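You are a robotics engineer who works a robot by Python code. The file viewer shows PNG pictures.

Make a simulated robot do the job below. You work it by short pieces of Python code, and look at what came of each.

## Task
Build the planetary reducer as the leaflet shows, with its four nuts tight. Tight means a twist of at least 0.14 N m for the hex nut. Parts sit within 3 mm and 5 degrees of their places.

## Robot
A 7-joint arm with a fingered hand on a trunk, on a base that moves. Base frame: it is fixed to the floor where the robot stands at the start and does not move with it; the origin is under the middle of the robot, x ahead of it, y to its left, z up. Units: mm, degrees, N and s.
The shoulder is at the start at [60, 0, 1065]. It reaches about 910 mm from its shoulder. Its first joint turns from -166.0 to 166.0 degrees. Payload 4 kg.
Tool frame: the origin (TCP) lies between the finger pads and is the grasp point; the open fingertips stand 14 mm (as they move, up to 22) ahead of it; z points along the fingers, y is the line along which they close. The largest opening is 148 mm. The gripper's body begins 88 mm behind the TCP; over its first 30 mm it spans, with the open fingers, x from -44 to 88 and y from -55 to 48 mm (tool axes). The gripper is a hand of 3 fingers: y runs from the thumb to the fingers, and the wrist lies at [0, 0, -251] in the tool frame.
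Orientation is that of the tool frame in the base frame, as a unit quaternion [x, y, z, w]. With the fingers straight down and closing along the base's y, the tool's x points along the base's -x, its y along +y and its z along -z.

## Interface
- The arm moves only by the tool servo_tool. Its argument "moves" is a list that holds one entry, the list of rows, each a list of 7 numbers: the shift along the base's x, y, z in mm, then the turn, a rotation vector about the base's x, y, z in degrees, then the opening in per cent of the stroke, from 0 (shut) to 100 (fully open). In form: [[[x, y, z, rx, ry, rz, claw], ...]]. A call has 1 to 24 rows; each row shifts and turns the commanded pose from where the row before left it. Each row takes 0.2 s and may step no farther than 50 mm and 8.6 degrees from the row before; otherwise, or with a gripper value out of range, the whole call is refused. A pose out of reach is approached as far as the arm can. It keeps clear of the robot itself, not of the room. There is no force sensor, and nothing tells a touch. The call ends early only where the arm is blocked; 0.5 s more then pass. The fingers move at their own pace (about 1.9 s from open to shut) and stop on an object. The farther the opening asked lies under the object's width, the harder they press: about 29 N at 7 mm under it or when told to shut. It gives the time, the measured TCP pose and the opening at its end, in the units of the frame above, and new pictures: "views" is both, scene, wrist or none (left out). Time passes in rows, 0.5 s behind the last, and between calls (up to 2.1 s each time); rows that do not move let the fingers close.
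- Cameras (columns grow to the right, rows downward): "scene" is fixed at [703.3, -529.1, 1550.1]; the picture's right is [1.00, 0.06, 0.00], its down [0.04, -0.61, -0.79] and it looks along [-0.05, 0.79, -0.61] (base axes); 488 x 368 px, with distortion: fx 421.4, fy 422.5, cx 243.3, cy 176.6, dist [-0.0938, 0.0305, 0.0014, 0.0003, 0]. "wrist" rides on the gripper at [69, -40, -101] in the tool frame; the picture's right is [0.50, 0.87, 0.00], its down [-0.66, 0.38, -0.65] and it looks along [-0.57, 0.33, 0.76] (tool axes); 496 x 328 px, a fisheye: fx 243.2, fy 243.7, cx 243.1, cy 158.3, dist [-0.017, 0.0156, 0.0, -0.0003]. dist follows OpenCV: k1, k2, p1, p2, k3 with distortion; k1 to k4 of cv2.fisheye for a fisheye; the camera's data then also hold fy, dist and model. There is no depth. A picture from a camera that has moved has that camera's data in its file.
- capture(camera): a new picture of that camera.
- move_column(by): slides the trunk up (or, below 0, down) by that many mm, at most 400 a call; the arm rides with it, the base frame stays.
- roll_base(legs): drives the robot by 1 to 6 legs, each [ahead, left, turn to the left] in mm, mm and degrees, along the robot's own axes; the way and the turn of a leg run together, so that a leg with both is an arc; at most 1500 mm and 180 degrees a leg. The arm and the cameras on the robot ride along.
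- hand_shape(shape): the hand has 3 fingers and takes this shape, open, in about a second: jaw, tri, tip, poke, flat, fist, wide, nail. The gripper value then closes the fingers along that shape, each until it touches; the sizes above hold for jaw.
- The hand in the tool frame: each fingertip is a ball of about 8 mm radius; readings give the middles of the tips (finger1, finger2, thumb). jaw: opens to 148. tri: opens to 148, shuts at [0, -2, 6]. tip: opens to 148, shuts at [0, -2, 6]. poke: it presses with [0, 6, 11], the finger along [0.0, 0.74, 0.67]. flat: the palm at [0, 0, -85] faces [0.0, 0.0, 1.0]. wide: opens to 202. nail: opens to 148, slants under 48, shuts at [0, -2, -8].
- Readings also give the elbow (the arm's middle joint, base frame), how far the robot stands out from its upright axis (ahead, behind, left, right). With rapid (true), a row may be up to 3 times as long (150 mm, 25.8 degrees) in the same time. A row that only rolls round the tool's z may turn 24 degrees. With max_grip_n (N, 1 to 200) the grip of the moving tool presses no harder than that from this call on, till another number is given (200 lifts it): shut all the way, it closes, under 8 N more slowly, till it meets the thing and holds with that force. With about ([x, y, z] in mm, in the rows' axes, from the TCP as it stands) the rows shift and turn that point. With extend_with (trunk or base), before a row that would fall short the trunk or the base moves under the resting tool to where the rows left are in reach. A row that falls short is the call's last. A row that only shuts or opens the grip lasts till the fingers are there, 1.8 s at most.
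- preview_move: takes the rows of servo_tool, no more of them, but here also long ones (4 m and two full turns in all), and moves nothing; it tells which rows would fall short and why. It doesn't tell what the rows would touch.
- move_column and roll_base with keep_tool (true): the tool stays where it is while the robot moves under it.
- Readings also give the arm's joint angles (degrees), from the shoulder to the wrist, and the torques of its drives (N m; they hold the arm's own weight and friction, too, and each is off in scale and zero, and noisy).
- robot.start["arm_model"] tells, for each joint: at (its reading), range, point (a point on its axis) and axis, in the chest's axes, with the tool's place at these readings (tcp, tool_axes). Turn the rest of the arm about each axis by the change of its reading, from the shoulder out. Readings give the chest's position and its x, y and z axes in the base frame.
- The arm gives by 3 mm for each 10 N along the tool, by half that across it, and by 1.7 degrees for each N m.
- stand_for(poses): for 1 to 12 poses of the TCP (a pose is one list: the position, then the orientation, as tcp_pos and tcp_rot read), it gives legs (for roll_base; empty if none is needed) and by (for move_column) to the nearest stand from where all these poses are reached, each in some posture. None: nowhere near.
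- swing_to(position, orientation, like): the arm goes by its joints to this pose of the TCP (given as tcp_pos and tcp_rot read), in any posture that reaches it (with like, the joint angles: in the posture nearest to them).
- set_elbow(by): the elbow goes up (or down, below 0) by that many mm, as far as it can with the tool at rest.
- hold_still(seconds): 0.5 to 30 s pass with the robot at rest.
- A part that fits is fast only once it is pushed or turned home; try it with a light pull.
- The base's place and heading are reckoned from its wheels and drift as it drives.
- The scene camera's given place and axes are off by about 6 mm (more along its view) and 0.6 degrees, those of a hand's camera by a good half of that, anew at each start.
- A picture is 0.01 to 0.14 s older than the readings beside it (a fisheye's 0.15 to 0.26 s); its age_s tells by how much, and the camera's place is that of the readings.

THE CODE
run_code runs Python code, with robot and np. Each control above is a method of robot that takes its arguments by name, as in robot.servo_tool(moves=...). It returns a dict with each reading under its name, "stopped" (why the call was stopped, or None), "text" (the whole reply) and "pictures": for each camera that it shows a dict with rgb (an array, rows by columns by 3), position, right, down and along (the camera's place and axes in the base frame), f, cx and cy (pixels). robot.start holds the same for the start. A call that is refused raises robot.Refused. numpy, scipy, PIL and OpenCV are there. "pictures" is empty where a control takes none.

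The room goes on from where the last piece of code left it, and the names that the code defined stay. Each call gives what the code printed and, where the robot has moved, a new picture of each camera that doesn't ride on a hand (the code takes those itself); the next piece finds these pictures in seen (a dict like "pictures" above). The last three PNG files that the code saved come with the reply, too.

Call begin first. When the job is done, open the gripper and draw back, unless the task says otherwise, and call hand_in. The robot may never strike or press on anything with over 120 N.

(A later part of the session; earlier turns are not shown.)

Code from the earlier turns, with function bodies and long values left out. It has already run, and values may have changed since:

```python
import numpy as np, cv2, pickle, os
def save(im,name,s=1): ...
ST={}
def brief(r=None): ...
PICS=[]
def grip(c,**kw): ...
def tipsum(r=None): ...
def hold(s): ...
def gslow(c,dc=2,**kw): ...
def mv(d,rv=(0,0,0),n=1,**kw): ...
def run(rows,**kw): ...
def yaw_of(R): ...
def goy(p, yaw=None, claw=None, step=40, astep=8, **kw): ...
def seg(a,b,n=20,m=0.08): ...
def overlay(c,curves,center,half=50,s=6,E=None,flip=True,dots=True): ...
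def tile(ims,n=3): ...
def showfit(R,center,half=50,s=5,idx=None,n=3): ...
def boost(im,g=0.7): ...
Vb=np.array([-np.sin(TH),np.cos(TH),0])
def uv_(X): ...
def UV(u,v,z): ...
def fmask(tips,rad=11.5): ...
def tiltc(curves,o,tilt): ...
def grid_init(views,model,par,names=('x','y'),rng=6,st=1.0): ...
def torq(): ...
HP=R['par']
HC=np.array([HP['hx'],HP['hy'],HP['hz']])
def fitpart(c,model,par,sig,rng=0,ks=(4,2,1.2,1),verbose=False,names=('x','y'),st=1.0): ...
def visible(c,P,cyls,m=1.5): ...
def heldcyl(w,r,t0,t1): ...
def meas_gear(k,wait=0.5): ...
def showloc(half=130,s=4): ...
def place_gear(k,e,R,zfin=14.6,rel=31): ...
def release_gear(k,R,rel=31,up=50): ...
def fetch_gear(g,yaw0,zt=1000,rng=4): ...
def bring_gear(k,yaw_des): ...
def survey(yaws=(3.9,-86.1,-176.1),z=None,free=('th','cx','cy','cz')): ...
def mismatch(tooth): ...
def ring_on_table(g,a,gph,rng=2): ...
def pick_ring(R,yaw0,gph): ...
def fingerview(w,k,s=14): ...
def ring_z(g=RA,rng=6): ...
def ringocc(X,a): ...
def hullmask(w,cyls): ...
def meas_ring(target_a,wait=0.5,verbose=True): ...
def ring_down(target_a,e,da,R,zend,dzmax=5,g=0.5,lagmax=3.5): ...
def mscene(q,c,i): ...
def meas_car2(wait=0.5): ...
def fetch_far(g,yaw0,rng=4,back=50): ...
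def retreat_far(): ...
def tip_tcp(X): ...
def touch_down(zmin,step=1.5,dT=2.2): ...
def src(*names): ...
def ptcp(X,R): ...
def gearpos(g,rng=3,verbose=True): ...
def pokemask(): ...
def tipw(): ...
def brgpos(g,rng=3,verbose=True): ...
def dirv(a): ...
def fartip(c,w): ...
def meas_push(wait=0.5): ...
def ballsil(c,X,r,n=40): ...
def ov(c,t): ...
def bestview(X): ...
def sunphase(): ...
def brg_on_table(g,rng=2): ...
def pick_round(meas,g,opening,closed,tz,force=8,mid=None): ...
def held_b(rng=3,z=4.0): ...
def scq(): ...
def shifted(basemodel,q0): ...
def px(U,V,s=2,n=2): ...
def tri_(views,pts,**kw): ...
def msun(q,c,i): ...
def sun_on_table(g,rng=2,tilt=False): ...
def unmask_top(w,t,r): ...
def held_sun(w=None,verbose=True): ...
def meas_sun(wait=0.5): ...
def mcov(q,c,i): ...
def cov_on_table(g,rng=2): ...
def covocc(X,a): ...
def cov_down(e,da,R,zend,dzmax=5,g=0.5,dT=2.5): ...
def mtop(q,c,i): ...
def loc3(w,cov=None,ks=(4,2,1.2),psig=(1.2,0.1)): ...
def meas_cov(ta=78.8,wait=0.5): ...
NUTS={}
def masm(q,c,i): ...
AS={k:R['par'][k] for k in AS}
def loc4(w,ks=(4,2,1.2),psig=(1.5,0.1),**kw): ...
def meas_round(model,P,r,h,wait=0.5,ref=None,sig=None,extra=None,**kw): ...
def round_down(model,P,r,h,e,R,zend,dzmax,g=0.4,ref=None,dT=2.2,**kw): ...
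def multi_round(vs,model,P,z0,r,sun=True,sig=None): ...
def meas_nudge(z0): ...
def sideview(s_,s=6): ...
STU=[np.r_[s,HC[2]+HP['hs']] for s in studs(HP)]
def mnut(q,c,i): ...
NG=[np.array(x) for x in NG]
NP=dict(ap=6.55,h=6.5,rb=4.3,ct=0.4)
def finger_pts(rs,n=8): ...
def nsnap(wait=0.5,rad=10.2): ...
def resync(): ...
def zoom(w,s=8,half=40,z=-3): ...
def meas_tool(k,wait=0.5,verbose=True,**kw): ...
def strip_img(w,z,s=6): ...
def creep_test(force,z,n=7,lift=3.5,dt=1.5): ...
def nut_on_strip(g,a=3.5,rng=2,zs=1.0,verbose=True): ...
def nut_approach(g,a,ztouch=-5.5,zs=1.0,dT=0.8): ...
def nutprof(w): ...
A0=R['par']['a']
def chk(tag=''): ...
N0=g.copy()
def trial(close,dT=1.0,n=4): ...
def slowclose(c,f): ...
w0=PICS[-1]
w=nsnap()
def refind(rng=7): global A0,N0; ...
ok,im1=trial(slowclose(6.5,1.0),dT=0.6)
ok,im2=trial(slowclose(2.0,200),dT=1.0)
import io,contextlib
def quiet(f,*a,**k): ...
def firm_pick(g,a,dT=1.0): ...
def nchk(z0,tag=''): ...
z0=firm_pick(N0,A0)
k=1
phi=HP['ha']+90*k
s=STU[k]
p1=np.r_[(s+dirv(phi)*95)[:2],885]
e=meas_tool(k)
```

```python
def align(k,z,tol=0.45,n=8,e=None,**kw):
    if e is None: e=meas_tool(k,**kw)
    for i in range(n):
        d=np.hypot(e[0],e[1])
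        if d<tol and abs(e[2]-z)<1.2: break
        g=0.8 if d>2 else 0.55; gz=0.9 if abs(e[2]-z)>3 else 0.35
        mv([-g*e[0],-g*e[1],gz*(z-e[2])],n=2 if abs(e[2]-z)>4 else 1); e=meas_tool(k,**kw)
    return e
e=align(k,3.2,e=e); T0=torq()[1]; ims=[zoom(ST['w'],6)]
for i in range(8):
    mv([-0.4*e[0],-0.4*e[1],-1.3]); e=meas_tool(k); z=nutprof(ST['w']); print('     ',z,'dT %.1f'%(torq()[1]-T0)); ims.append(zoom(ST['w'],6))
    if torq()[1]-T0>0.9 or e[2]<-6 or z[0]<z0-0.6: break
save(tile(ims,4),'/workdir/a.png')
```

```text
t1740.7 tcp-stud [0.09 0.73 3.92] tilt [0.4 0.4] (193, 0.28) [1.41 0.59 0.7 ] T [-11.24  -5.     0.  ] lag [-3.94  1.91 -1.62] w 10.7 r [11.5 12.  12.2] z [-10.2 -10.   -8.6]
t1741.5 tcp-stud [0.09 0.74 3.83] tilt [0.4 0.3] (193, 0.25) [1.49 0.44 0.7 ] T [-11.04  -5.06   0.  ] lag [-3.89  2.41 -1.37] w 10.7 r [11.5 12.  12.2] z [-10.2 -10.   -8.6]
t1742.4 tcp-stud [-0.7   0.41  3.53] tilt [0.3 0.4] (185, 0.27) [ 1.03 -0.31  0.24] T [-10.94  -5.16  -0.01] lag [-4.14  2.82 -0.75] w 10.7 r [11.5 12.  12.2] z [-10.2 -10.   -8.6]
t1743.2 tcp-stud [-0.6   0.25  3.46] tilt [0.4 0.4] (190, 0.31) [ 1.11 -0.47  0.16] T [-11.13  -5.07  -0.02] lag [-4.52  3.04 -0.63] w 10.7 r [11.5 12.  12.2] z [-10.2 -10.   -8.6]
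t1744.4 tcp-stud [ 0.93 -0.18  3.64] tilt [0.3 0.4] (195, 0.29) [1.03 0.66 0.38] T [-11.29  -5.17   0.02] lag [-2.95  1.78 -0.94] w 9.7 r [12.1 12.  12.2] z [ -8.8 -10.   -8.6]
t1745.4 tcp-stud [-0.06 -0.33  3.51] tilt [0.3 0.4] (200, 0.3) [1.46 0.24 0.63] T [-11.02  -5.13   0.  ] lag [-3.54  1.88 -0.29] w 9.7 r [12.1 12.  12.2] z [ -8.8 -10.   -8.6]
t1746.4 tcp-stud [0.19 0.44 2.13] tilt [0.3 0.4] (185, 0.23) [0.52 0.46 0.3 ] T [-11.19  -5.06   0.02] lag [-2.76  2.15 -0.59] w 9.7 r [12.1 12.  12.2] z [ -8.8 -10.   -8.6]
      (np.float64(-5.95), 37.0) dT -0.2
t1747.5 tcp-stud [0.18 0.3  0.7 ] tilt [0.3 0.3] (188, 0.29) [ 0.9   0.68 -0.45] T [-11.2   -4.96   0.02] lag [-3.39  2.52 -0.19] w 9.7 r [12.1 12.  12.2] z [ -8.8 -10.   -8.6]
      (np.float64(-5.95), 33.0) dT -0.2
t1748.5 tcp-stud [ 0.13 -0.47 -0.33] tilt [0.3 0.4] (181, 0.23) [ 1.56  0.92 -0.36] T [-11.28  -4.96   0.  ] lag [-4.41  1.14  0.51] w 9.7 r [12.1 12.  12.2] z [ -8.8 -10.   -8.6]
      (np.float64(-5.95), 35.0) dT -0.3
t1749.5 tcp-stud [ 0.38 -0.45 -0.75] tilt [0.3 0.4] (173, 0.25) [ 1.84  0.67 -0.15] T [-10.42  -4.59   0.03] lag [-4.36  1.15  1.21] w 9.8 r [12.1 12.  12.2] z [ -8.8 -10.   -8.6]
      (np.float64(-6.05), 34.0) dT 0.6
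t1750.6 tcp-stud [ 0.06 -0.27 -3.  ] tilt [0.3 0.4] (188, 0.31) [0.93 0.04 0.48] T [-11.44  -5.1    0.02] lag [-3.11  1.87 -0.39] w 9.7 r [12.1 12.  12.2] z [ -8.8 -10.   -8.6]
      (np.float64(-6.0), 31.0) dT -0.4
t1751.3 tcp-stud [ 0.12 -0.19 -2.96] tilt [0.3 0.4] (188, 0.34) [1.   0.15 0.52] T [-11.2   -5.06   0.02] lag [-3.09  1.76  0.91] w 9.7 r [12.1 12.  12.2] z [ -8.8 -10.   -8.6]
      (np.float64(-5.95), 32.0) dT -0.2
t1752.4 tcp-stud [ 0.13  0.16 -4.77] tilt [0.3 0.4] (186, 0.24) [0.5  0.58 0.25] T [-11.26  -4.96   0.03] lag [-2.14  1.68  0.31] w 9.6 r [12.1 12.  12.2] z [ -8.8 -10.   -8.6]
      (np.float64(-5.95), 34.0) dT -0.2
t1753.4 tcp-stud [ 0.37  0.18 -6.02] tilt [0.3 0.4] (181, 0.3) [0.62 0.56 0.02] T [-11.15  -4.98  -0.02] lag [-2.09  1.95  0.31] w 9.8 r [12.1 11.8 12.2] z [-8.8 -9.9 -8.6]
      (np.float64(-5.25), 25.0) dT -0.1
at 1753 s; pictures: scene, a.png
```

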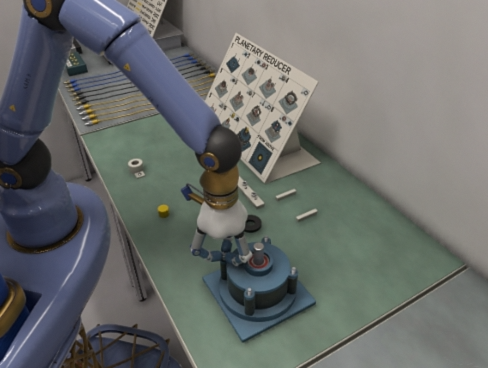

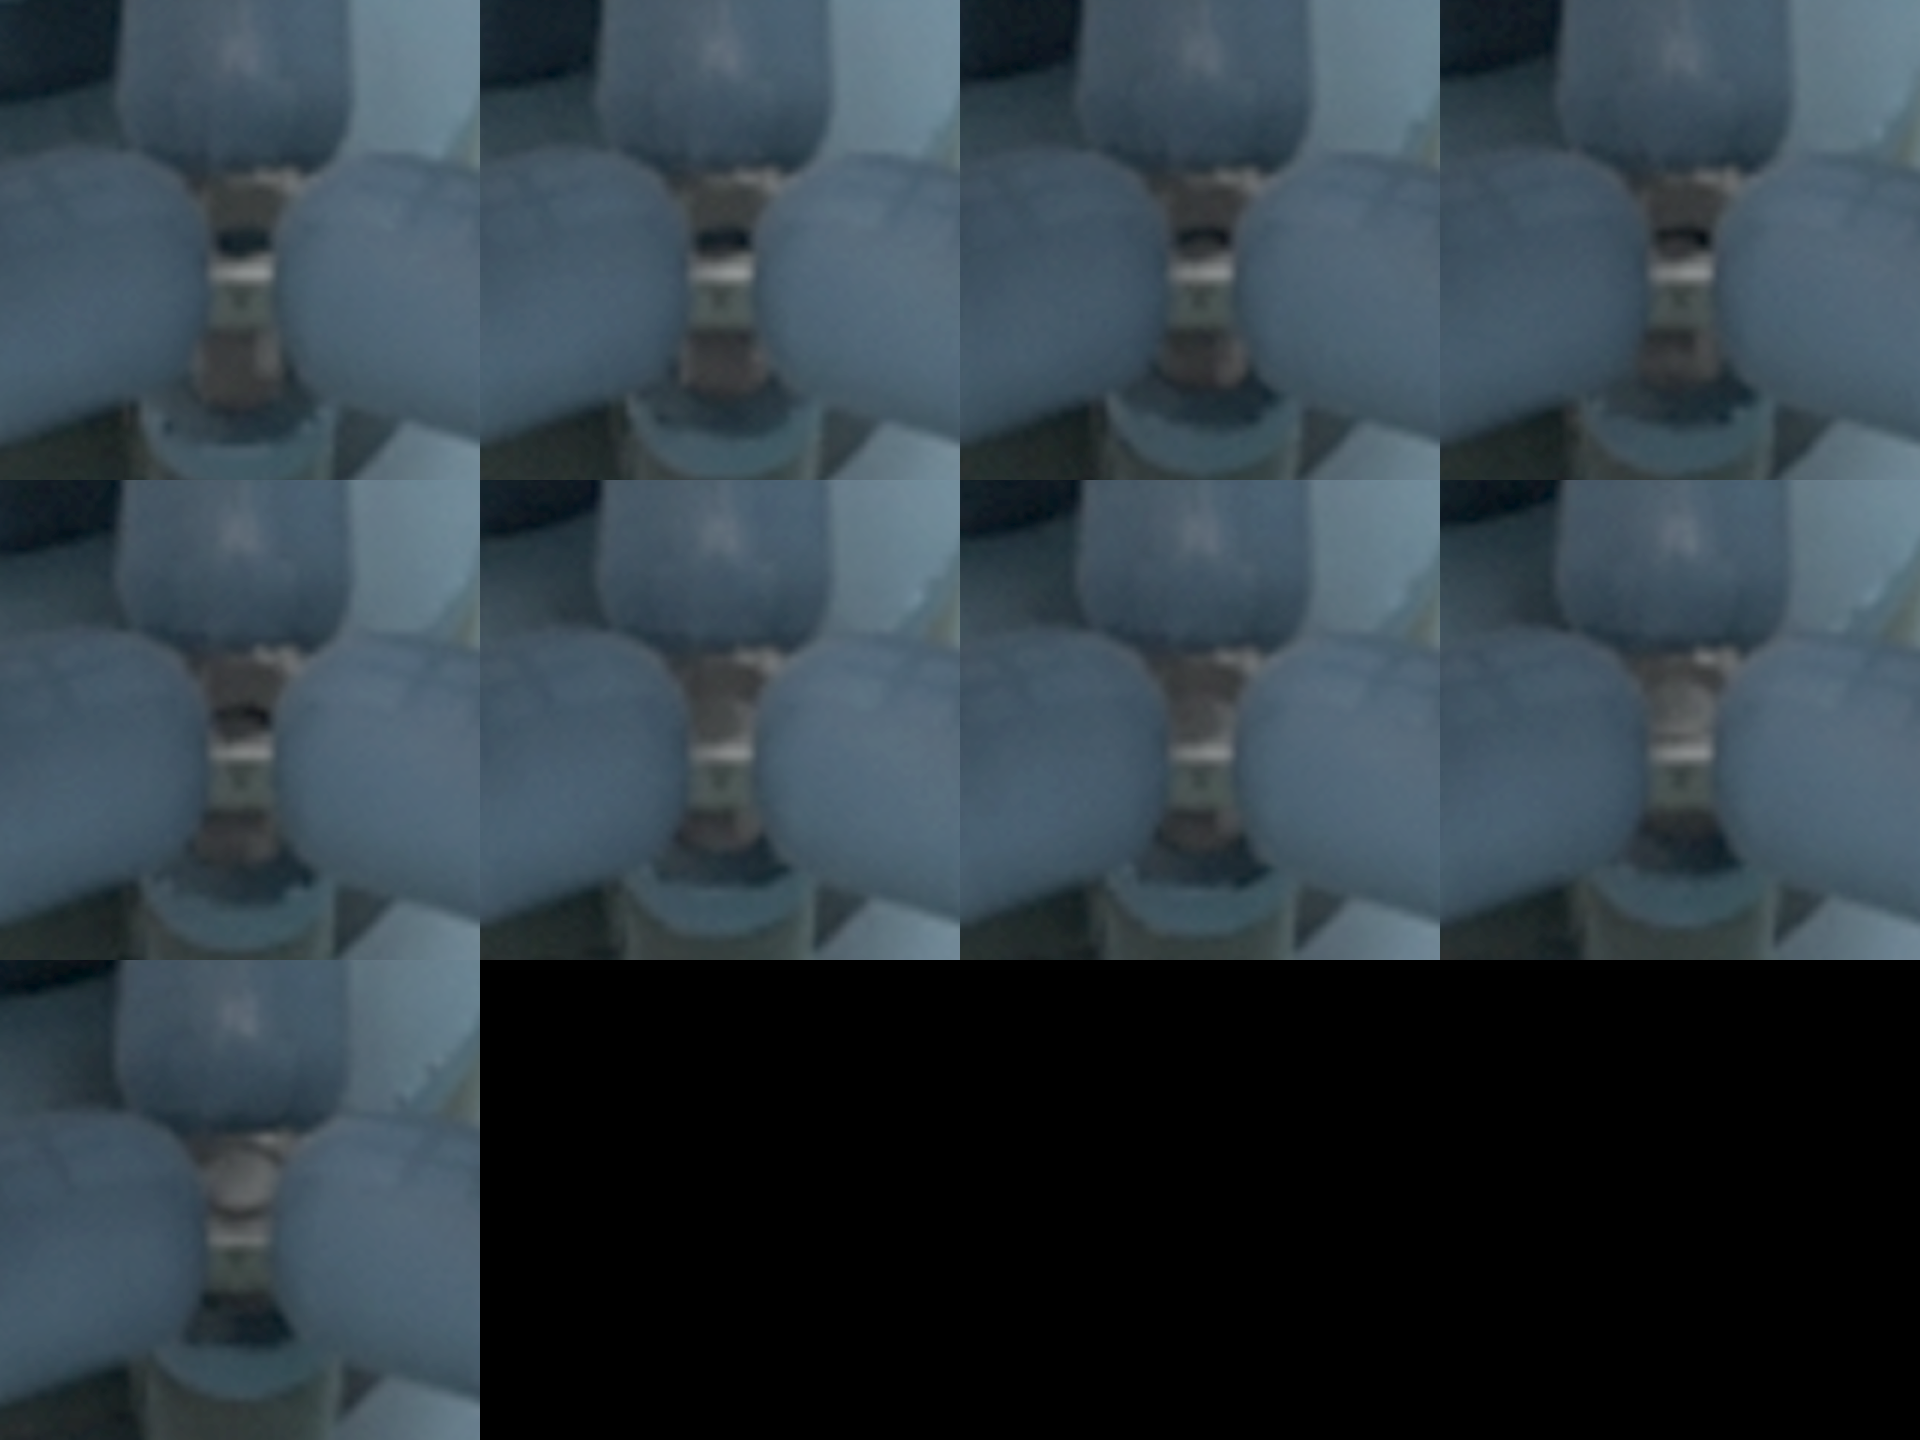

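```python
ims=[]
for i in range(3):
    mv([-0.4*e[0],-0.4*e[1],-1.0]); e=meas_tool(k); z=nutprof(ST['w']); print('     ',z,'dT %.1f'%(torq()[1]-T0)); ims.append(zoom(ST['w'],6))
    if torq()[1]-T0>0.8 or e[2]<-9: break
def turn(da,dz=0,step=12,d=(0,0)):
    n=int(np.ceil(abs(da)/step)); ST['yaw']+=da
    return run([[d[0]/n,d[1]/n,dz/n,0,0,da/n,float(ST['claw'])]]*n)
for i in range(2):
    turn(-35,-0.15,7); e=meas_tool(k); z=nutprof(ST['w']); print('     ',z,'dT %.1f'%(torq()[1]-T0)); ims.append(zoom(ST['w'],6))
save(tile(ims,4),'/workdir/a.png')
```

```text
t1754.2 tcp-stud [ 0.31  0.24 -6.02] tilt [0.3 0.4] (182, 0.29) [ 0.52  0.63 -0.02] T [-11.08  -4.82  -0.01] lag [-1.94  2.02  1.31] w 9.8 r [12.1 11.8 12.2] z [-8.8 -9.9 -8.6]
      (np.float64(-5.25), 29.0) dT -0.1
t1755.3 tcp-stud [ 0.21  0.05 -6.13] tilt [0.4 0.4] (182, 0.22) [0.75 0.58 0.03] T [-9.61 -3.38  0.03] lag [-2.01  2.01  2.21] w 9.8 r [12.1 12.5 11.8] z [-8.8 -9.4 -9.5]
      (np.float64(-5.8), 26.0) dT 1.4
t1757.2 tcp-stud [-0.16 -0.27 -6.21] tilt [0.5 0.2] (181, 0.2) [-0.04  0.09  0.24] T [-9.67 -3.01  0.  ] lag [-1.91  1.91  2.26] w 9.9 r [12.1 12.5 11.8] z [-8.8 -9.4 -9.5]
      (np.float64(-5.95), 39.0) dT 1.3
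t1759.0 tcp-stud [-0.13 -0.47 -6.6 ] tilt [ 0.6 -0.2] (201, 0.22) [ 0.03 -0.02 -0.08] T [-8.26 -2.11  0.  ] lag [-1.91  1.71  2.21] w 10.0 r [12.1 12.5 11.8] z [-8.8 -9.4 -9.5]
      (np.float64(-2.1), 4.0) dT 2.8
at 1759 s; pictures: scene, a.png
```

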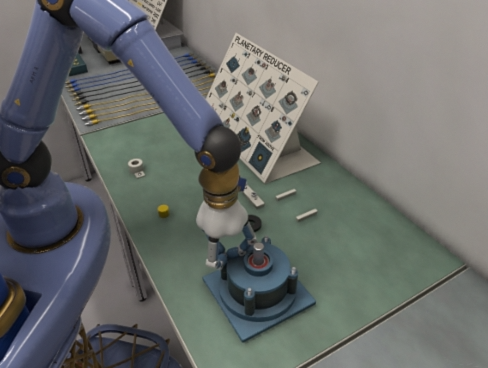

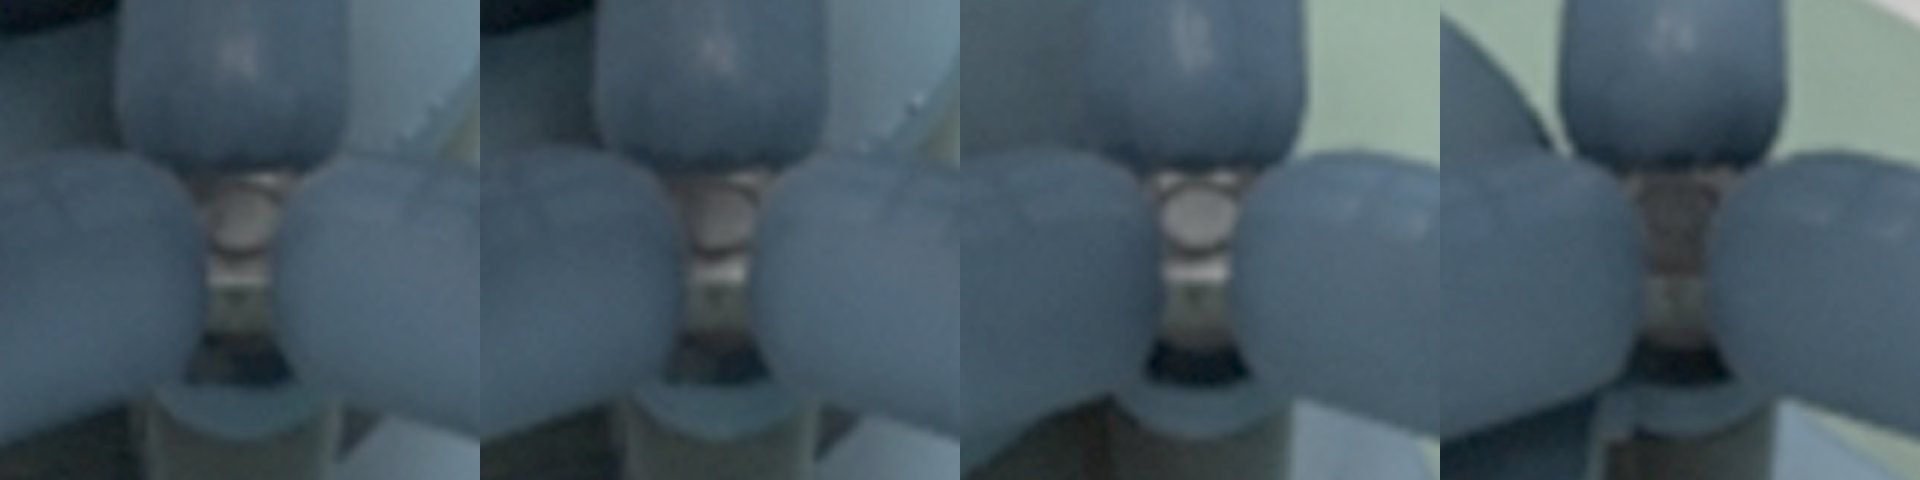

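```python
Tb=torq()[1]
for i in range(3):
    mv([0,0,1.5]); e=meas_tool(k); print('     dT %.1f'%(torq()[1]-T0))
    if torq()[1]-T0<-0.9 or e[2]>-4.5: break
ims=[zoom(ST['w'],8)]
mv([0,0,-1.5]); gslow(13,2); e=meas_tool(k); ims.append(zoom(ST['w'],8))
turn(60,0,20); e=meas_tool(k); ims.append(zoom(ST['w'],8))
save(tile(ims,3),'/workdir/a.png')
```

```text
t1759.8 tcp-stud [-0.1  -0.54 -6.51] tilt [ 0.6 -0.2] (197, 0.19) [-0.01  0.07 -0.07] T [-9.23 -2.87  0.  ] lag [-1.91  1.71  0.71] w 10.0 r [12.1 11.4 11.8] z [-8.8 -9.1 -9.5]
     dT 1.8
t1760.6 tcp-stud [-0.1  -0.46 -6.47] tilt [ 0.6 -0.2] (198, 0.19) [ 0.09  0.15 -0.15] T [-10.22  -3.2   -0.01] lag [-1.91  1.71 -0.69] w 9.9 r [12.1 11.5 11.8] z [-8.8 -8.7 -9.5]
     dT 0.8
t1761.5 tcp-stud [-0.03 -0.49 -6.28] tilt [ 0.5 -0.2] (204, 0.2) [0.27 0.32 0.11] T [-12.87  -5.8   -0.01] lag [-2.01  1.91 -1.89] w 9.4 r [12.1 12.2 11.6] z [-8.8 -9.  -8.3]
     dT -1.8
t1764.1 tcp-stud [-1.22 -0.22 -5.48] tilt [ 0.5 -0.2] (209, 0.25) [ 0.66  0.15 -0.17] T [-10.79  -4.96   0.  ] lag [-4.41  2.21  1.21] w 19.5 r [17.1 17.3 17.8] z [-9.5 -8.2 -8.4]
t1765.5 tcp-stud [-0.75 -0.59 -5.3 ] tilt [0.5 0.3] (216, 0.27) [-0.06 -0.06  0.82] T [-11.    -4.97   0.03] lag [-2.11  1.31 -0.89] w 19.5 r [17.1 17.3 17.8] z [-9.5 -8.2 -8.4]
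at 1766 s; pictures: scene, a.png
```

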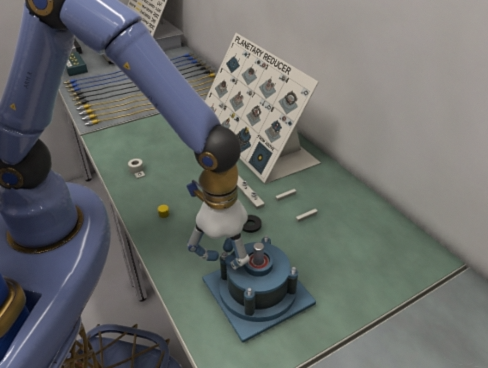

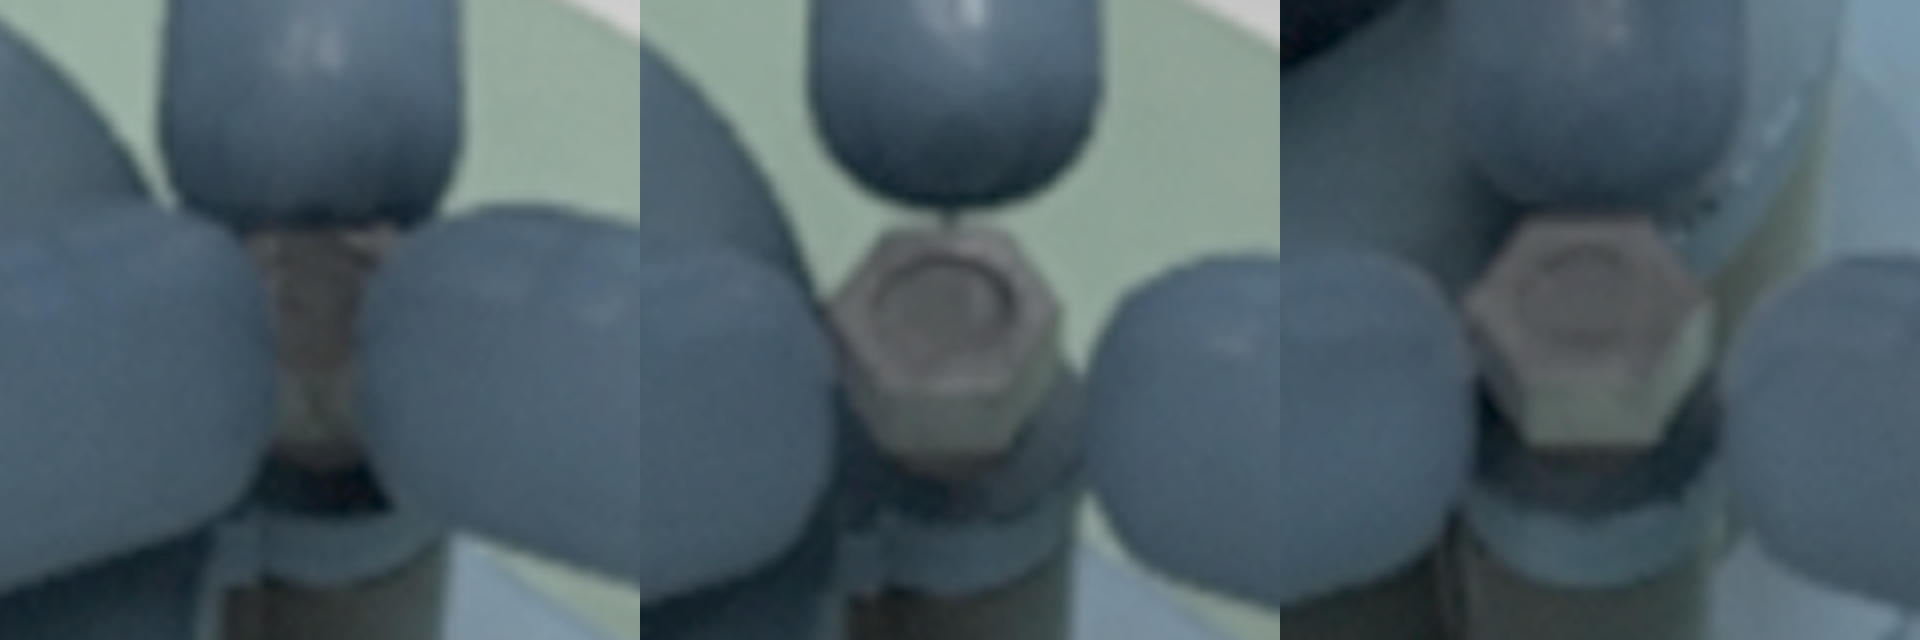

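```python
PLATE=AS['cz']-AS['hb']
def nut_state(k,z=None,a=None,scan=False):
    e=meas_tool(k,verbose=False,skip=(k,)); c=dict(ST['c']); c['mask']=fmask(ST['w']['tips'],10.0); s=STU[k]
    par=dict(NP,x=s[0],y=s[1],z=NUTS[k] if z is None else z,a=ST['yaw']+30 if a is None else a,bore=0)
    if scan: par=grid_init([c],mnut,par,names=('z','a'),rng=(1.5,30),st=(0.5,4))
    R=fitpart(c,mnut,par,dict(x=0.12,y=0.12,z=1.5,a=8),ks=(2,1.5,1)); q=R['par']
    return e,q['z'],q['a'],R
NUTS[k]=HC[2]+67.5
e,zn,an,R=nut_state(k,scan=True); print(e,'nut top',zn-HC[2],'gap',zn-6.5-PLATE,'a',an,(an-ST['yaw']-30+30)%60-30,R['q']); NUTS[k]=zn
def stroke(k,e,zn,close=4.0,da=-60,verbose=True,back=60):
    zt=max(zn-6.6,PLATE+1.8)                       # tcp height: nails clear of the plate
    d=np.r_[-0.5*e[:2],0.6*(zt-STU[k][2]-e[2])]
    if np.abs(d).max()>0.2: mv(d)
    c0=ST['claw']; n=int(np.ceil(abs(da)/15))
    run([[0,0,0,0,0,0,c] for c in (9.,6.5,close)]+[[0,0,0,0,0,0,close]]+[[0,0,-0.2/n,0,0,da/n,close]]*n); ST['yaw']+=da
    T=torq(); ya=yaw_of(ST['R']); lagy=(ya-ST['yaw']+180)%360-180; w=ST['r']['gripper_width']; lag=ST['p']-ST['cp']
    nb=int(np.ceil(back/20)); run([[0,0,0,0,0,0,13.]]+[[0,0,0,0,0,0,13.]]+[[0,0,0,0,0,back/nb,13.]]*nb); ST['yaw']+=back
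    e,z2,a2,R=nut_state(k,zn-0.2); rel=(a2-ST['yaw'])%60-30
    if verbose: print('t%.0f gap %.2f rel %.1f'%(ST['r']['clock'],z2-6.5-PLATE,rel),R['q'],'| T7 %.2f T2 %.1f yawlag %.1f w %.1f'%(T[6],T[1],lagy,w),'e',e,ST['c']['nfit'])
    return e,z2,rel,T[6],R
e,zn,rel,T7,R=stroke(k,e,zn,da=-55,back=60); print(ST['yaw'],phi-240)
for i in range(5):
    e,zn,rel,T7,R=stroke(k,e,zn); NUTS[k]=zn
    if abs(rel)>12 or abs(T7)>0.07: break
save(showfit(R,R['X'],45,9,n=1),'/workdir/a.png')
```

```text
[-0.63 -0.49 -5.45] nut top 67.85677302548379 gap 5.169749371973921 a -46.284002127055956 -0.08400212705596743 (35, 0.5)
t1772 gap 4.51 rel 0.1 (35, 0.16) | T7 0.06 T2 -9.9 yawlag 0.2 w 13.0 e [ 0.38  0.07 -7.14] (215, 0.29)
-71.19999999999999 -71.18997169082803
t1776 gap 3.61 rel 1.0 (32, 0.37) | T7 0.04 T2 -10.9 yawlag -0.3 w 12.2 e [ 0.02  1.   -7.05] (214, 0.29)
t1782 gap 4.26 rel -1.0 (37, 0.16) | T7 0.00 T2 -11.3 yawlag -0.0 w 11.9 e [ 0.64 -0.43 -7.99] (208, 0.26)
t1787 gap 3.94 rel 0.6 (25, 0.22) | T7 0.06 T2 -10.2 yawlag -0.4 w 11.7 e [-0.24 -0.82 -8.09] (211, 0.3)
t1793 gap 3.30 rel 1.3 (26, 0.17) | T7 0.05 T2 -10.0 yawlag -0.0 w 12.4 e [-0.32  0.07 -7.55] (204, 0.29)
t1798 gap 3.54 rel -2.3 (25, 0.19) | T7 0.05 T2 -10.3 yawlag -0.0 w 12.4 e [-0.1   0.66 -9.  ] (208, 0.27)
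at 1798 s; pictures: scene, a.png
```

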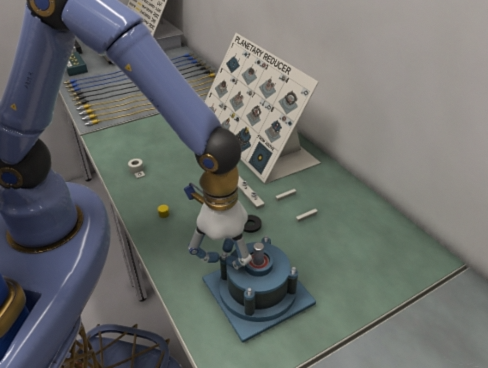

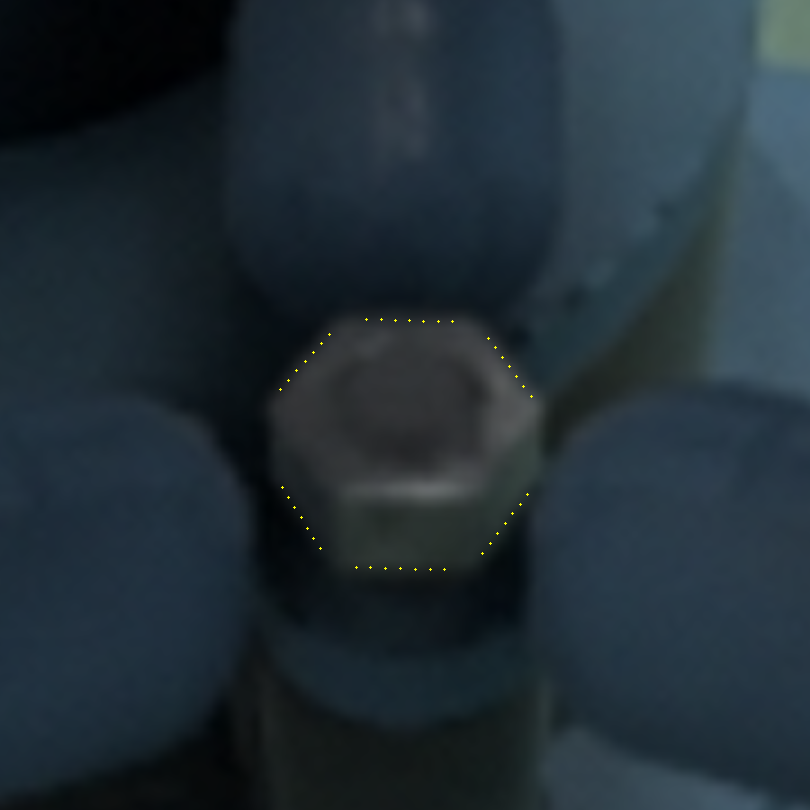

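```python
def run_down(k,e,zf,nmax=14,gapmin=0.9):
    for i in range(nmax):
        if zf-6.5-PLATE<gapmin: break
        e,zn,rel,T7,R=stroke(k,e,zf); zf=zf-0.208; zf+=0.25*np.clip(zn-zf,-0.8,0.8); NUTS[k]=zf
        if abs(rel)>10 or abs(T7)>0.12 or np.hypot(e[0],e[1])>2.5: print('check'); break
    print('filtered gap %.2f'%(zf-6.5-PLATE)); return e,zf,R
e,zf,R=run_down(k,e,PLATE+6.5+3.4)
save(boost(showfit(R,R['X'],45,9,n=1)),'/workdir/a.png')
```

```text
t1803 gap 3.12 rel -0.5 (30, 0.21) | T7 0.06 T2 -9.9 yawlag -0.4 w 12.9 e [ 0.02 -0.66 -8.64] (208, 0.32)
t1809 gap 3.17 rel 0.9 (24, 0.26) | T7 -0.01 T2 -11.2 yawlag -0.4 w 12.8 e [  0.09  -0.53 -10.26] (203, 0.3)
t1814 gap 2.89 rel -1.1 (28, 0.13) | T7 -0.02 T2 -11.1 yawlag -0.4 w 12.1 e [-0.13 -0.15 -9.5 ] (230, 0.37)
t1820 gap 2.79 rel -2.3 (25, 0.16) | T7 0.01 T2 -9.7 yawlag -0.4 w 12.9 e [ 0.94  1.64 -8.66] (204, 0.27)
t1825 gap 2.63 rel -1.1 (34, 0.19) | T7 0.01 T2 -9.7 yawlag 0.1 w 12.2 e [-0.6  -1.14 -8.9 ] (209, 0.29)
t1831 gap 2.10 rel 0.9 (27, 0.25) | T7 0.04 T2 -9.6 yawlag -0.0 w 13.6 e [-0.32  0.76 -9.32] (195, 0.23)
t1836 gap 2.22 rel -0.2 (27, 0.16) | T7 0.03 T2 -9.5 yawlag -0.3 w 13.2 e [  0.3    0.74 -10.91] (208, 0.27)
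t1842 gap 2.06 rel -0.6 (27, 0.15) | T7 -0.01 T2 -10.9 yawlag -0.0 w 11.7 e [  0.58   0.31 -10.37] (209, 0.27)
t1847 gap 1.85 rel -1.3 (33, 0.18) | T7 0.05 T2 -9.6 yawlag 0.1 w 12.6 e [ -0.69  -0.96 -10.07] (201, 0.29)
t1853 gap 1.73 rel -0.4 (32, 0.21) | T7 0.07 T2 -10.6 yawlag -0.3 w 12.9 e [  0.46  -0.97 -10.73] (206, 0.29)
t1858 gap 1.38 rel 0.9 (35, 0.24) | T7 0.06 T2 -9.3 yawlag -0.4 w 13.4 e [-0.16  0.81 -9.04] (205, 0.29)
t1864 gap 1.02 rel 1.9 (28, 0.26) | T7 0.04 T2 -10.2 yawlag -0.1 w 13.8 e [  0.22   0.14 -10.61] (215, 0.3)
t1869 gap 0.76 rel -2.3 (30, 0.26) | T7 0.03 T2 -9.5 yawlag -0.3 w 11.4 e [ -0.9   -1.   -10.99] (204, 0.28)
filtered gap 0.88
at 1869 s; pictures: scene, a.png
```

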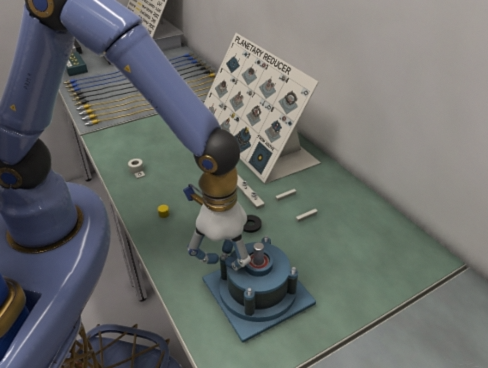

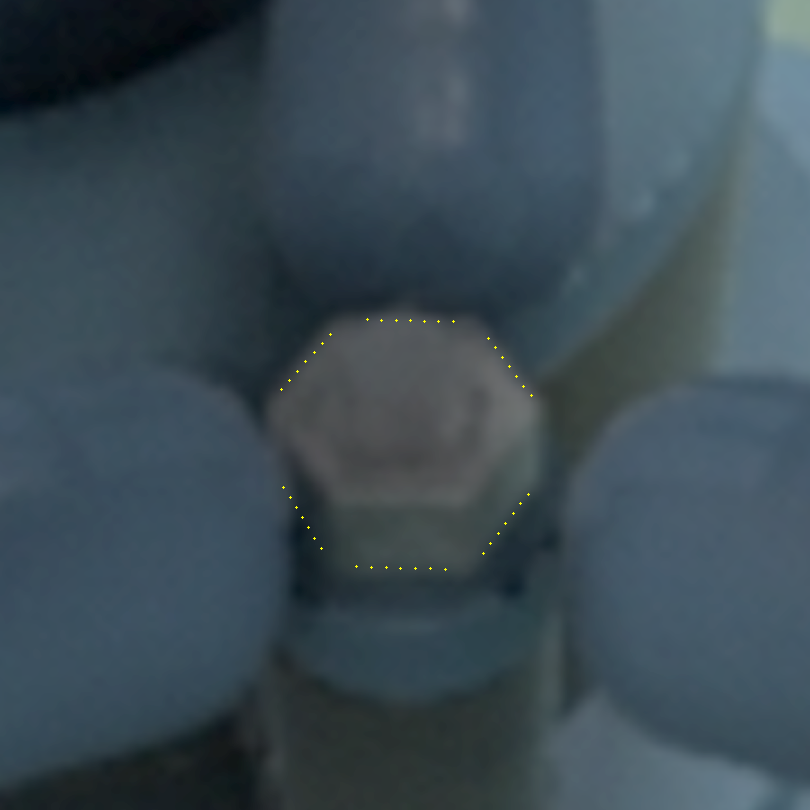

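```python
def t7(n=4):
    v=[torq()[6]]
    for i in range(n-1): hold(0.5); v.append(torq()[6])
    return np.mean(v)
def careful(k,e,zn,close=2.0,da=-60,sub=12,Tstop=0.30,zrel=None,back=True):
    zt=max(zn-6.6,PLATE+1.5) if zrel is None else PLATE+zrel
    for i in range(3):
        d=np.r_[-0.55*e[:2],0.6*(zt-STU[k][2]-e[2])]
        if np.hypot(e[0],e[1])<0.6 and abs(d[2])<0.4: break
        mv(d); e=meas_tool(k,verbose=False,skip=(k,))
    gslow(9,2); gslow(close,0.9); out=['%.2f'%torq()[6]]; ims=[]; done=0; Tm=0
    n=int(round(abs(da)/sub))
    for i in range(n):
        turn(da/n,0,6); done+=da/n; T=torq()[6]
        if T>0.09: T=t7(4); ims.append(zoom(nsnap(0),5))
        out.append('%.2f'%T); Tm=max(Tm,T)
        if T>Tstop: break
    info='T2 %.1f %s'%(torq()[1],tipsum())
    grip(13); hold(0.5)
    if back: turn(-done,0,20)
    e,z2,a2,R=nut_state(k,zn-0.1,scan=True); rel=(a2-ST['yaw'])%60-30
    print('t%.0f turned %d T7'%(ST['r']['clock'],done),' '.join(out),'| gap %.2f rel %.1f'%(z2-6.5-PLATE,rel),R['q'],info,'e',e)
    return e,z2,rel,Tm,R,ims
for i in range(7):
    e,zn,rel,Tm,R,ims=careful(k,e,zf); zf=max(zf-0.208,PLATE+6.5); NUTS[k]=zf
    if Tm>0.1 or abs(rel)>8: break
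save(tile(ims+[cv2.resize(boost(showfit(R,R['X'],40,5,n=1)),(400,400))],4),'/workdir/a.png')
```

```text
t1881 turned -60 T7 0.01 0.03 0.05 0.02 0.05 0.03 | gap 0.46 rel -1.1 (30, 0.21) T2 -11.4 w 8.7 r [12.2 11.2 11.2] z [-8.9 -9.  -9. ] e [  0.22   0.18 -10.11]
t1891 turned -60 T7 -0.01 0.05 0.02 0.05 0.03 0.05 | gap 0.36 rel -1.2 (27, 0.15) T2 -10.1 w 11.5 r [11.7 11.7 11.7] z [-8.5 -8.6 -9.5] e [-0.17  0.53 -9.32]
t1902 turned -60 T7 0.04 0.05 0.03 0.00 0.01 0.02 | gap 0.33 rel -0.4 (33, 0.32) T2 -10.8 w 9.7 r [11.7 12.9 12.1] z [-8.9 -9.1 -9.2] e [  1.31  -0.9  -10.54]
t1913 turned -60 T7 0.03 0.03 0.02 0.04 0.05 0.00 | gap 0.15 rel 0.3 (30, 0.21) T2 -10.7 w 9.2 r [11.4 12.5 10.7] z [-9.4 -9.7 -9. ] e [  0.48   0.59 -10.32]
t1929 turned -60 T7 0.03 0.04 0.04 0.06 0.07 0.07 | gap 0.41 rel -10.3 (25, 0.48) T2 -9.3 w 10.2 r [11.6 12.8 11. ] z [-9.9 -8.8 -9.4] e [ -0.96   0.08 -10.25]
at 1929 s; pictures: scene, a.png
```

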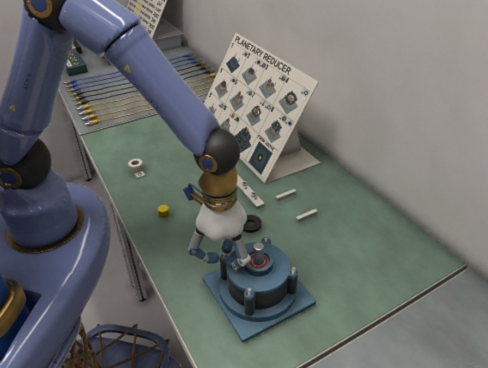

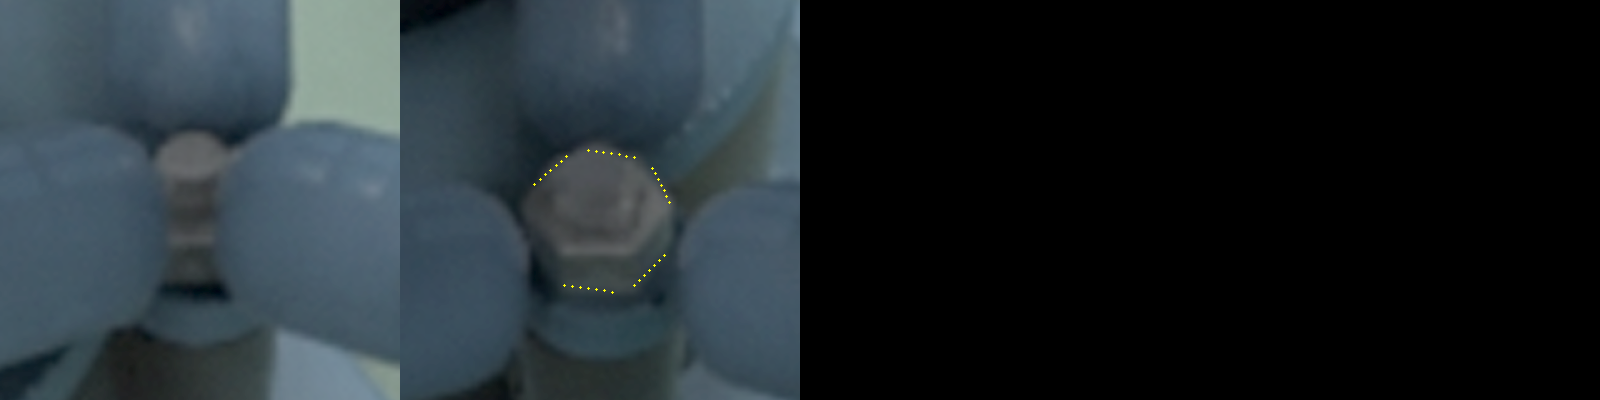

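```python
def mnut2(q,c,i):
    o=np.array([q['x'],q['y'],q['z']]); cp=np.array(c['position'])-o; out=[]
    Rc=q['ap']/np.cos(np.pi/6); stud=[(0,0,3.9,0.3,HC[2]+HP['hs']-q['z'])] if HC[2]+HP['hs']-q['z']>0.5 else []
    lc=dict(position=cp)
    for k in range(6):
        n=dirv(q['a']+60*k); fr=(cp-q['ap']*n)@n; A=Rc*dirv(q['a']+60*k-30); B=Rc*dirv(q['a']+60*k+30)
        P,T=seg(A-[0,0,0.25],B-[0,0,0.25],9,0.15); out.append((P,T,0,visible(lc,P,stud,0.8)))
        P,T=seg(A-[0,0,q['h']-q['ct']],B-[0,0,q['h']-q['ct']],7,0.18); out.append((P,T,0,np.full(7,fr>25)))
        P,T=seg(A-[0,0,1.2],A-[0,0,q['h']-1],6,0.05); out.append((P,T,0,np.full(6,(cp-A)@dirv(q['a']+60*k-30)>20)))
    return tiltc(out,o,(0,0))
def nut_state(k,z=None,a=None,scan=False):
    e=meas_tool(k,verbose=False,skip=(k,)); c=dict(ST['c']); c['mask']=fmask(ST['w']['tips'],9.8); s=STU[k]
    par=dict(NP,x=s[0],y=s[1],z=NUTS[k] if z is None else z,a=ST['yaw']+30 if a is None else a)
    if scan: par=grid_init([c],mnut2,par,names=('z','a'),rng=(1.0,30),st=(0.5,3))
    R=fitpart(c,mnut2,par,dict(x=0.2,y=0.2,z=1.0,a=8),ks=(1.5,1.2,1)); q=R['par']
    return e,q['z'],q['a'],R
allims=[]
for i in range(3):
    e,zn,rel,Tm,R,ims=careful(k,e,zf); zf=max(zf-0.208,PLATE+6.5); NUTS[k]=zf
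    allims+=ims+[boost(showfit(R,R['X'],40,5,n=1))]
    if Tm>0.1 or abs(rel)>8: break
save(tile(allims,5),'/workdir/a.png')
```

```text
t1942 turned -60 T7 0.01 0.04 0.06 0.05 0.00 0.01 | gap -0.30 rel 0.6 (55, 0.16) T2 -10.5 w 10.8 r [11.4 12.1 12.2] z [-10.4  -9.5  -9. ] e [  0.56  -0.4  -10.4 ]
t1959 turned -60 T7 0.01 0.07 0.07 -0.01 0.07 0.25 | gap -0.34 rel 7.4 (47, 0.13) T2 -9.6 w 9.6 r [13.1 12.7 12. ] z [-8.6 -8.8 -9.7] e [  0.41   0.7  -10.14]
at 1959 s; pictures: scene, a.png
```

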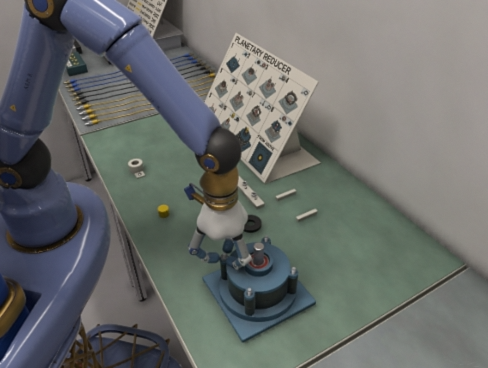

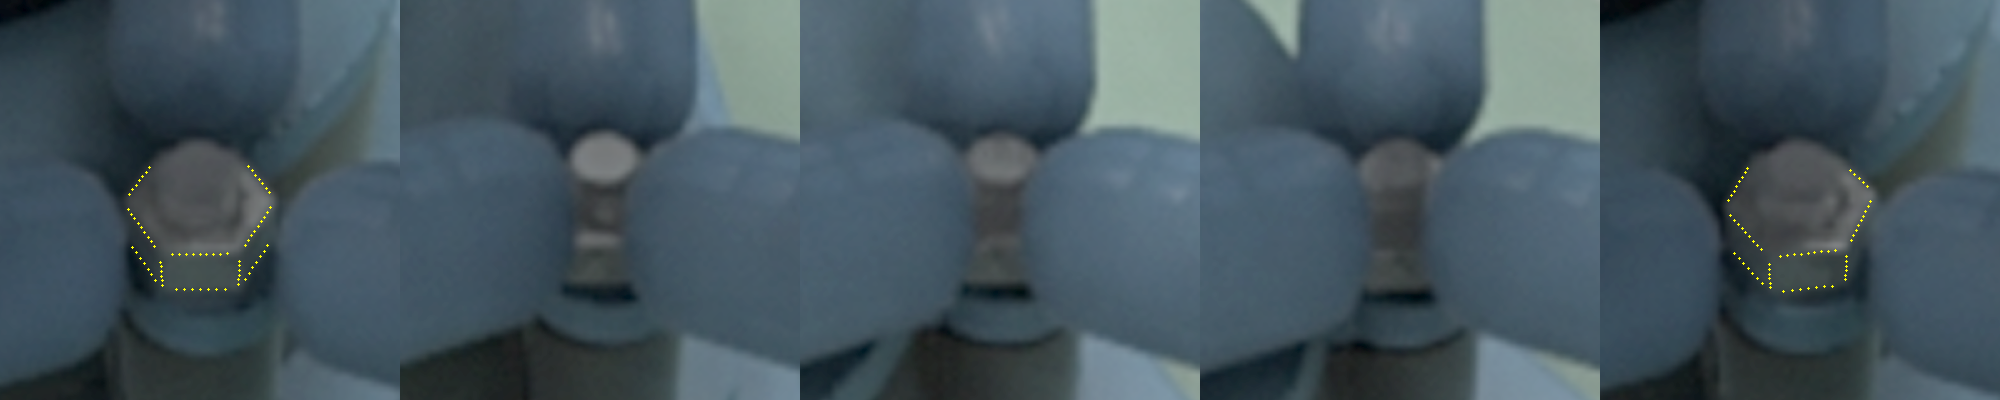

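```python
def tighten(k,e,Tstop=0.32,sub=3,nmax=8,close=1.0,zrel=1.5):
    for i in range(4):
        d=np.r_[-0.55*e[:2],0.6*(PLATE+zrel-STU[k][2]-e[2])]
        if np.hypot(e[0],e[1])<0.6 and abs(d[2])<0.4: break
        mv(d); e=meas_tool(k,verbose=False,skip=(k,))
    Tz=t7(4); gslow(9,2); gslow(close,0.9); out=[t7(4)]; done=0
    for i in range(nmax):
        turn(-sub,0,6); done+=sub; out.append(t7(4))
        if out[-1]-Tz>Tstop or (i>1 and out[-1]<max(out)-0.08 and max(out)>0.15): break
    info='T2 %.1f %s'%(torq()[1],tipsum()); w=nsnap(0)
    grip(13); hold(0.5); Tz2=t7(4); turn(done,0,20)
    e,z2,a2,R=nut_state(k,PLATE+6.3,scan=True); rel=(a2-ST['yaw'])%60-30
    print('t%.0f turned %d T7 open %.2f/%.2f:'%(ST['r']['clock'],done,Tz,Tz2),np.round(out,2),'| gap %.2f rel %.1f a %.1f'%(z2-6.5-PLATE,rel,a2%60),R['q'],info)
    return e,rel,max(out)-Tz,R,w
e,rel,Tm,R,w=tighten(k,e)
save(np.hstack([zoom(w,8),boost(showfit(R,R['X'],40,8,n=1))]),'/workdir/a.png')
```

```text
t1988 turned 21 T7 open 0.03/0.02: [0.13 0.23 0.23 0.28 0.29 0.27 0.26 0.19] | gap -0.13 rel 8.3 a 27.1 (56, 0.22) T2 -10.6 w 8.9 r [11.6 12.7 11.3] z [-8.3 -8.2 -7.9]
at 1988 s; pictures: scene, a.png
```

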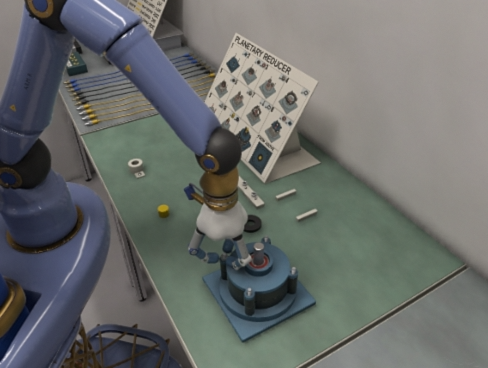

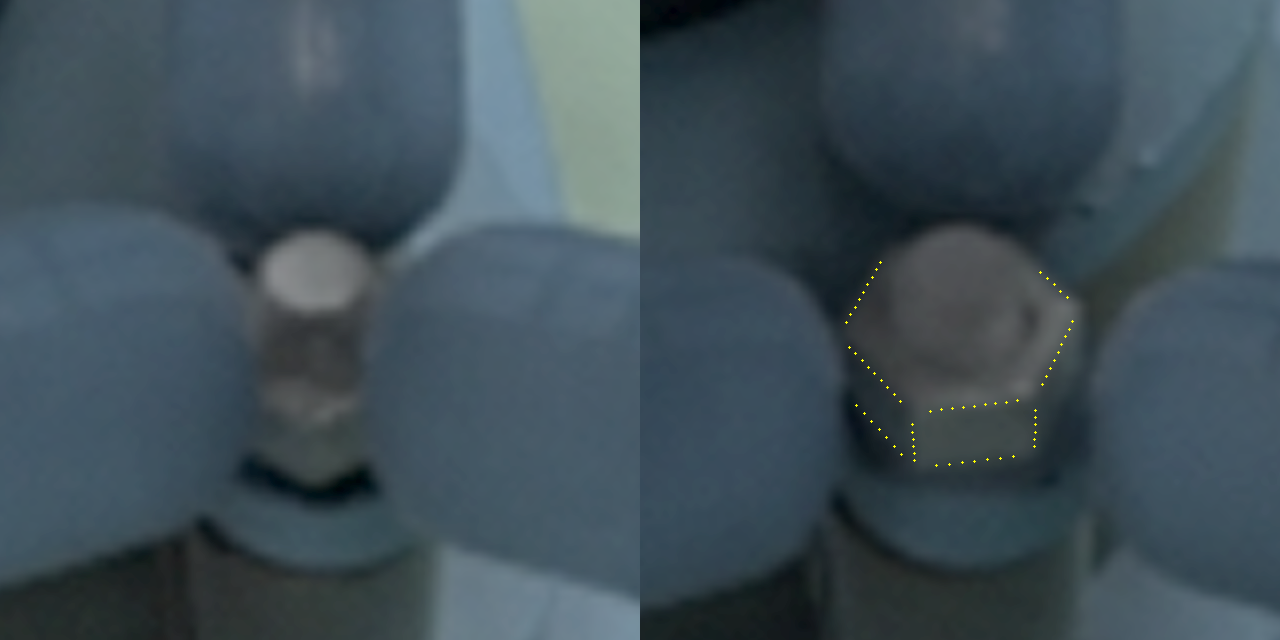

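```python
NUTS[1]=PLATE+6.4; NA_={1:27.1}
def leave(k):
    mv([0,0,14],n=3); mv(dirv(HP['ha']+90*k)*12+[0,0,20],n=3); goy(np.r_[ST['cp'][:2],1012],step=15)
def go_nut(j):
    g=NG[j].copy(); g[2]=865.8
    goy([g[0],g[1],1000],-26.5,claw=16,step=30); goy([g[0],g[1],900],step=25); goy([g[0],g[1],884],step=8)
    R=nut_on_strip(g,3.5,rng=3); g=R['X'].copy(); g[2]=866.3; return g,R['par']['a']
leave(1); g,a=go_nut(3); brief()
z0=firm_pick(g,a); nchk(z0,'up'); w1=ST['w']
save(np.hstack([zoom(PICS[-3],8),zoom(w1,8)]),'/workdir/a.png')
```

```text
off by [-3.65  0.73 -2.9 ]
  off by [-4.81  3.29 -0.3 ]
  off by [-1.61  3.19 -4.1 ]
  off by [-2.31  3.09 -4.5 ]
  nut [669.18 298.69 865.94] a 2.6 tool [-3.04 -1.01 13.67] (65, 0.15) T [-15.8   -5.04] lag [-2.41  3.19 -4.8 ]
t 1996.4 p [666.9, 301.7, 879.2] q [0.23, 0.973, 0.002, -0.001] w 23.4 J [55.6, 39.8, 0.8, 97.7, -0.4, 42.4, -35.6] stop None
touch [ 0.41 -0.24 -6.47] dT 2.3
 closed w 11.5 r [11.7 11.8 13.2] z [ -9.9 -10.2 -10.1] (np.float64(-6.1), 56.0)
   up 2011.6 w 10.6 r [11.7 11.8 13.2] z [ -9.9 -10.2 -10.1] (np.float64(-6.1), 49.0)
at 2012 s; pictures: scene, a.png
```

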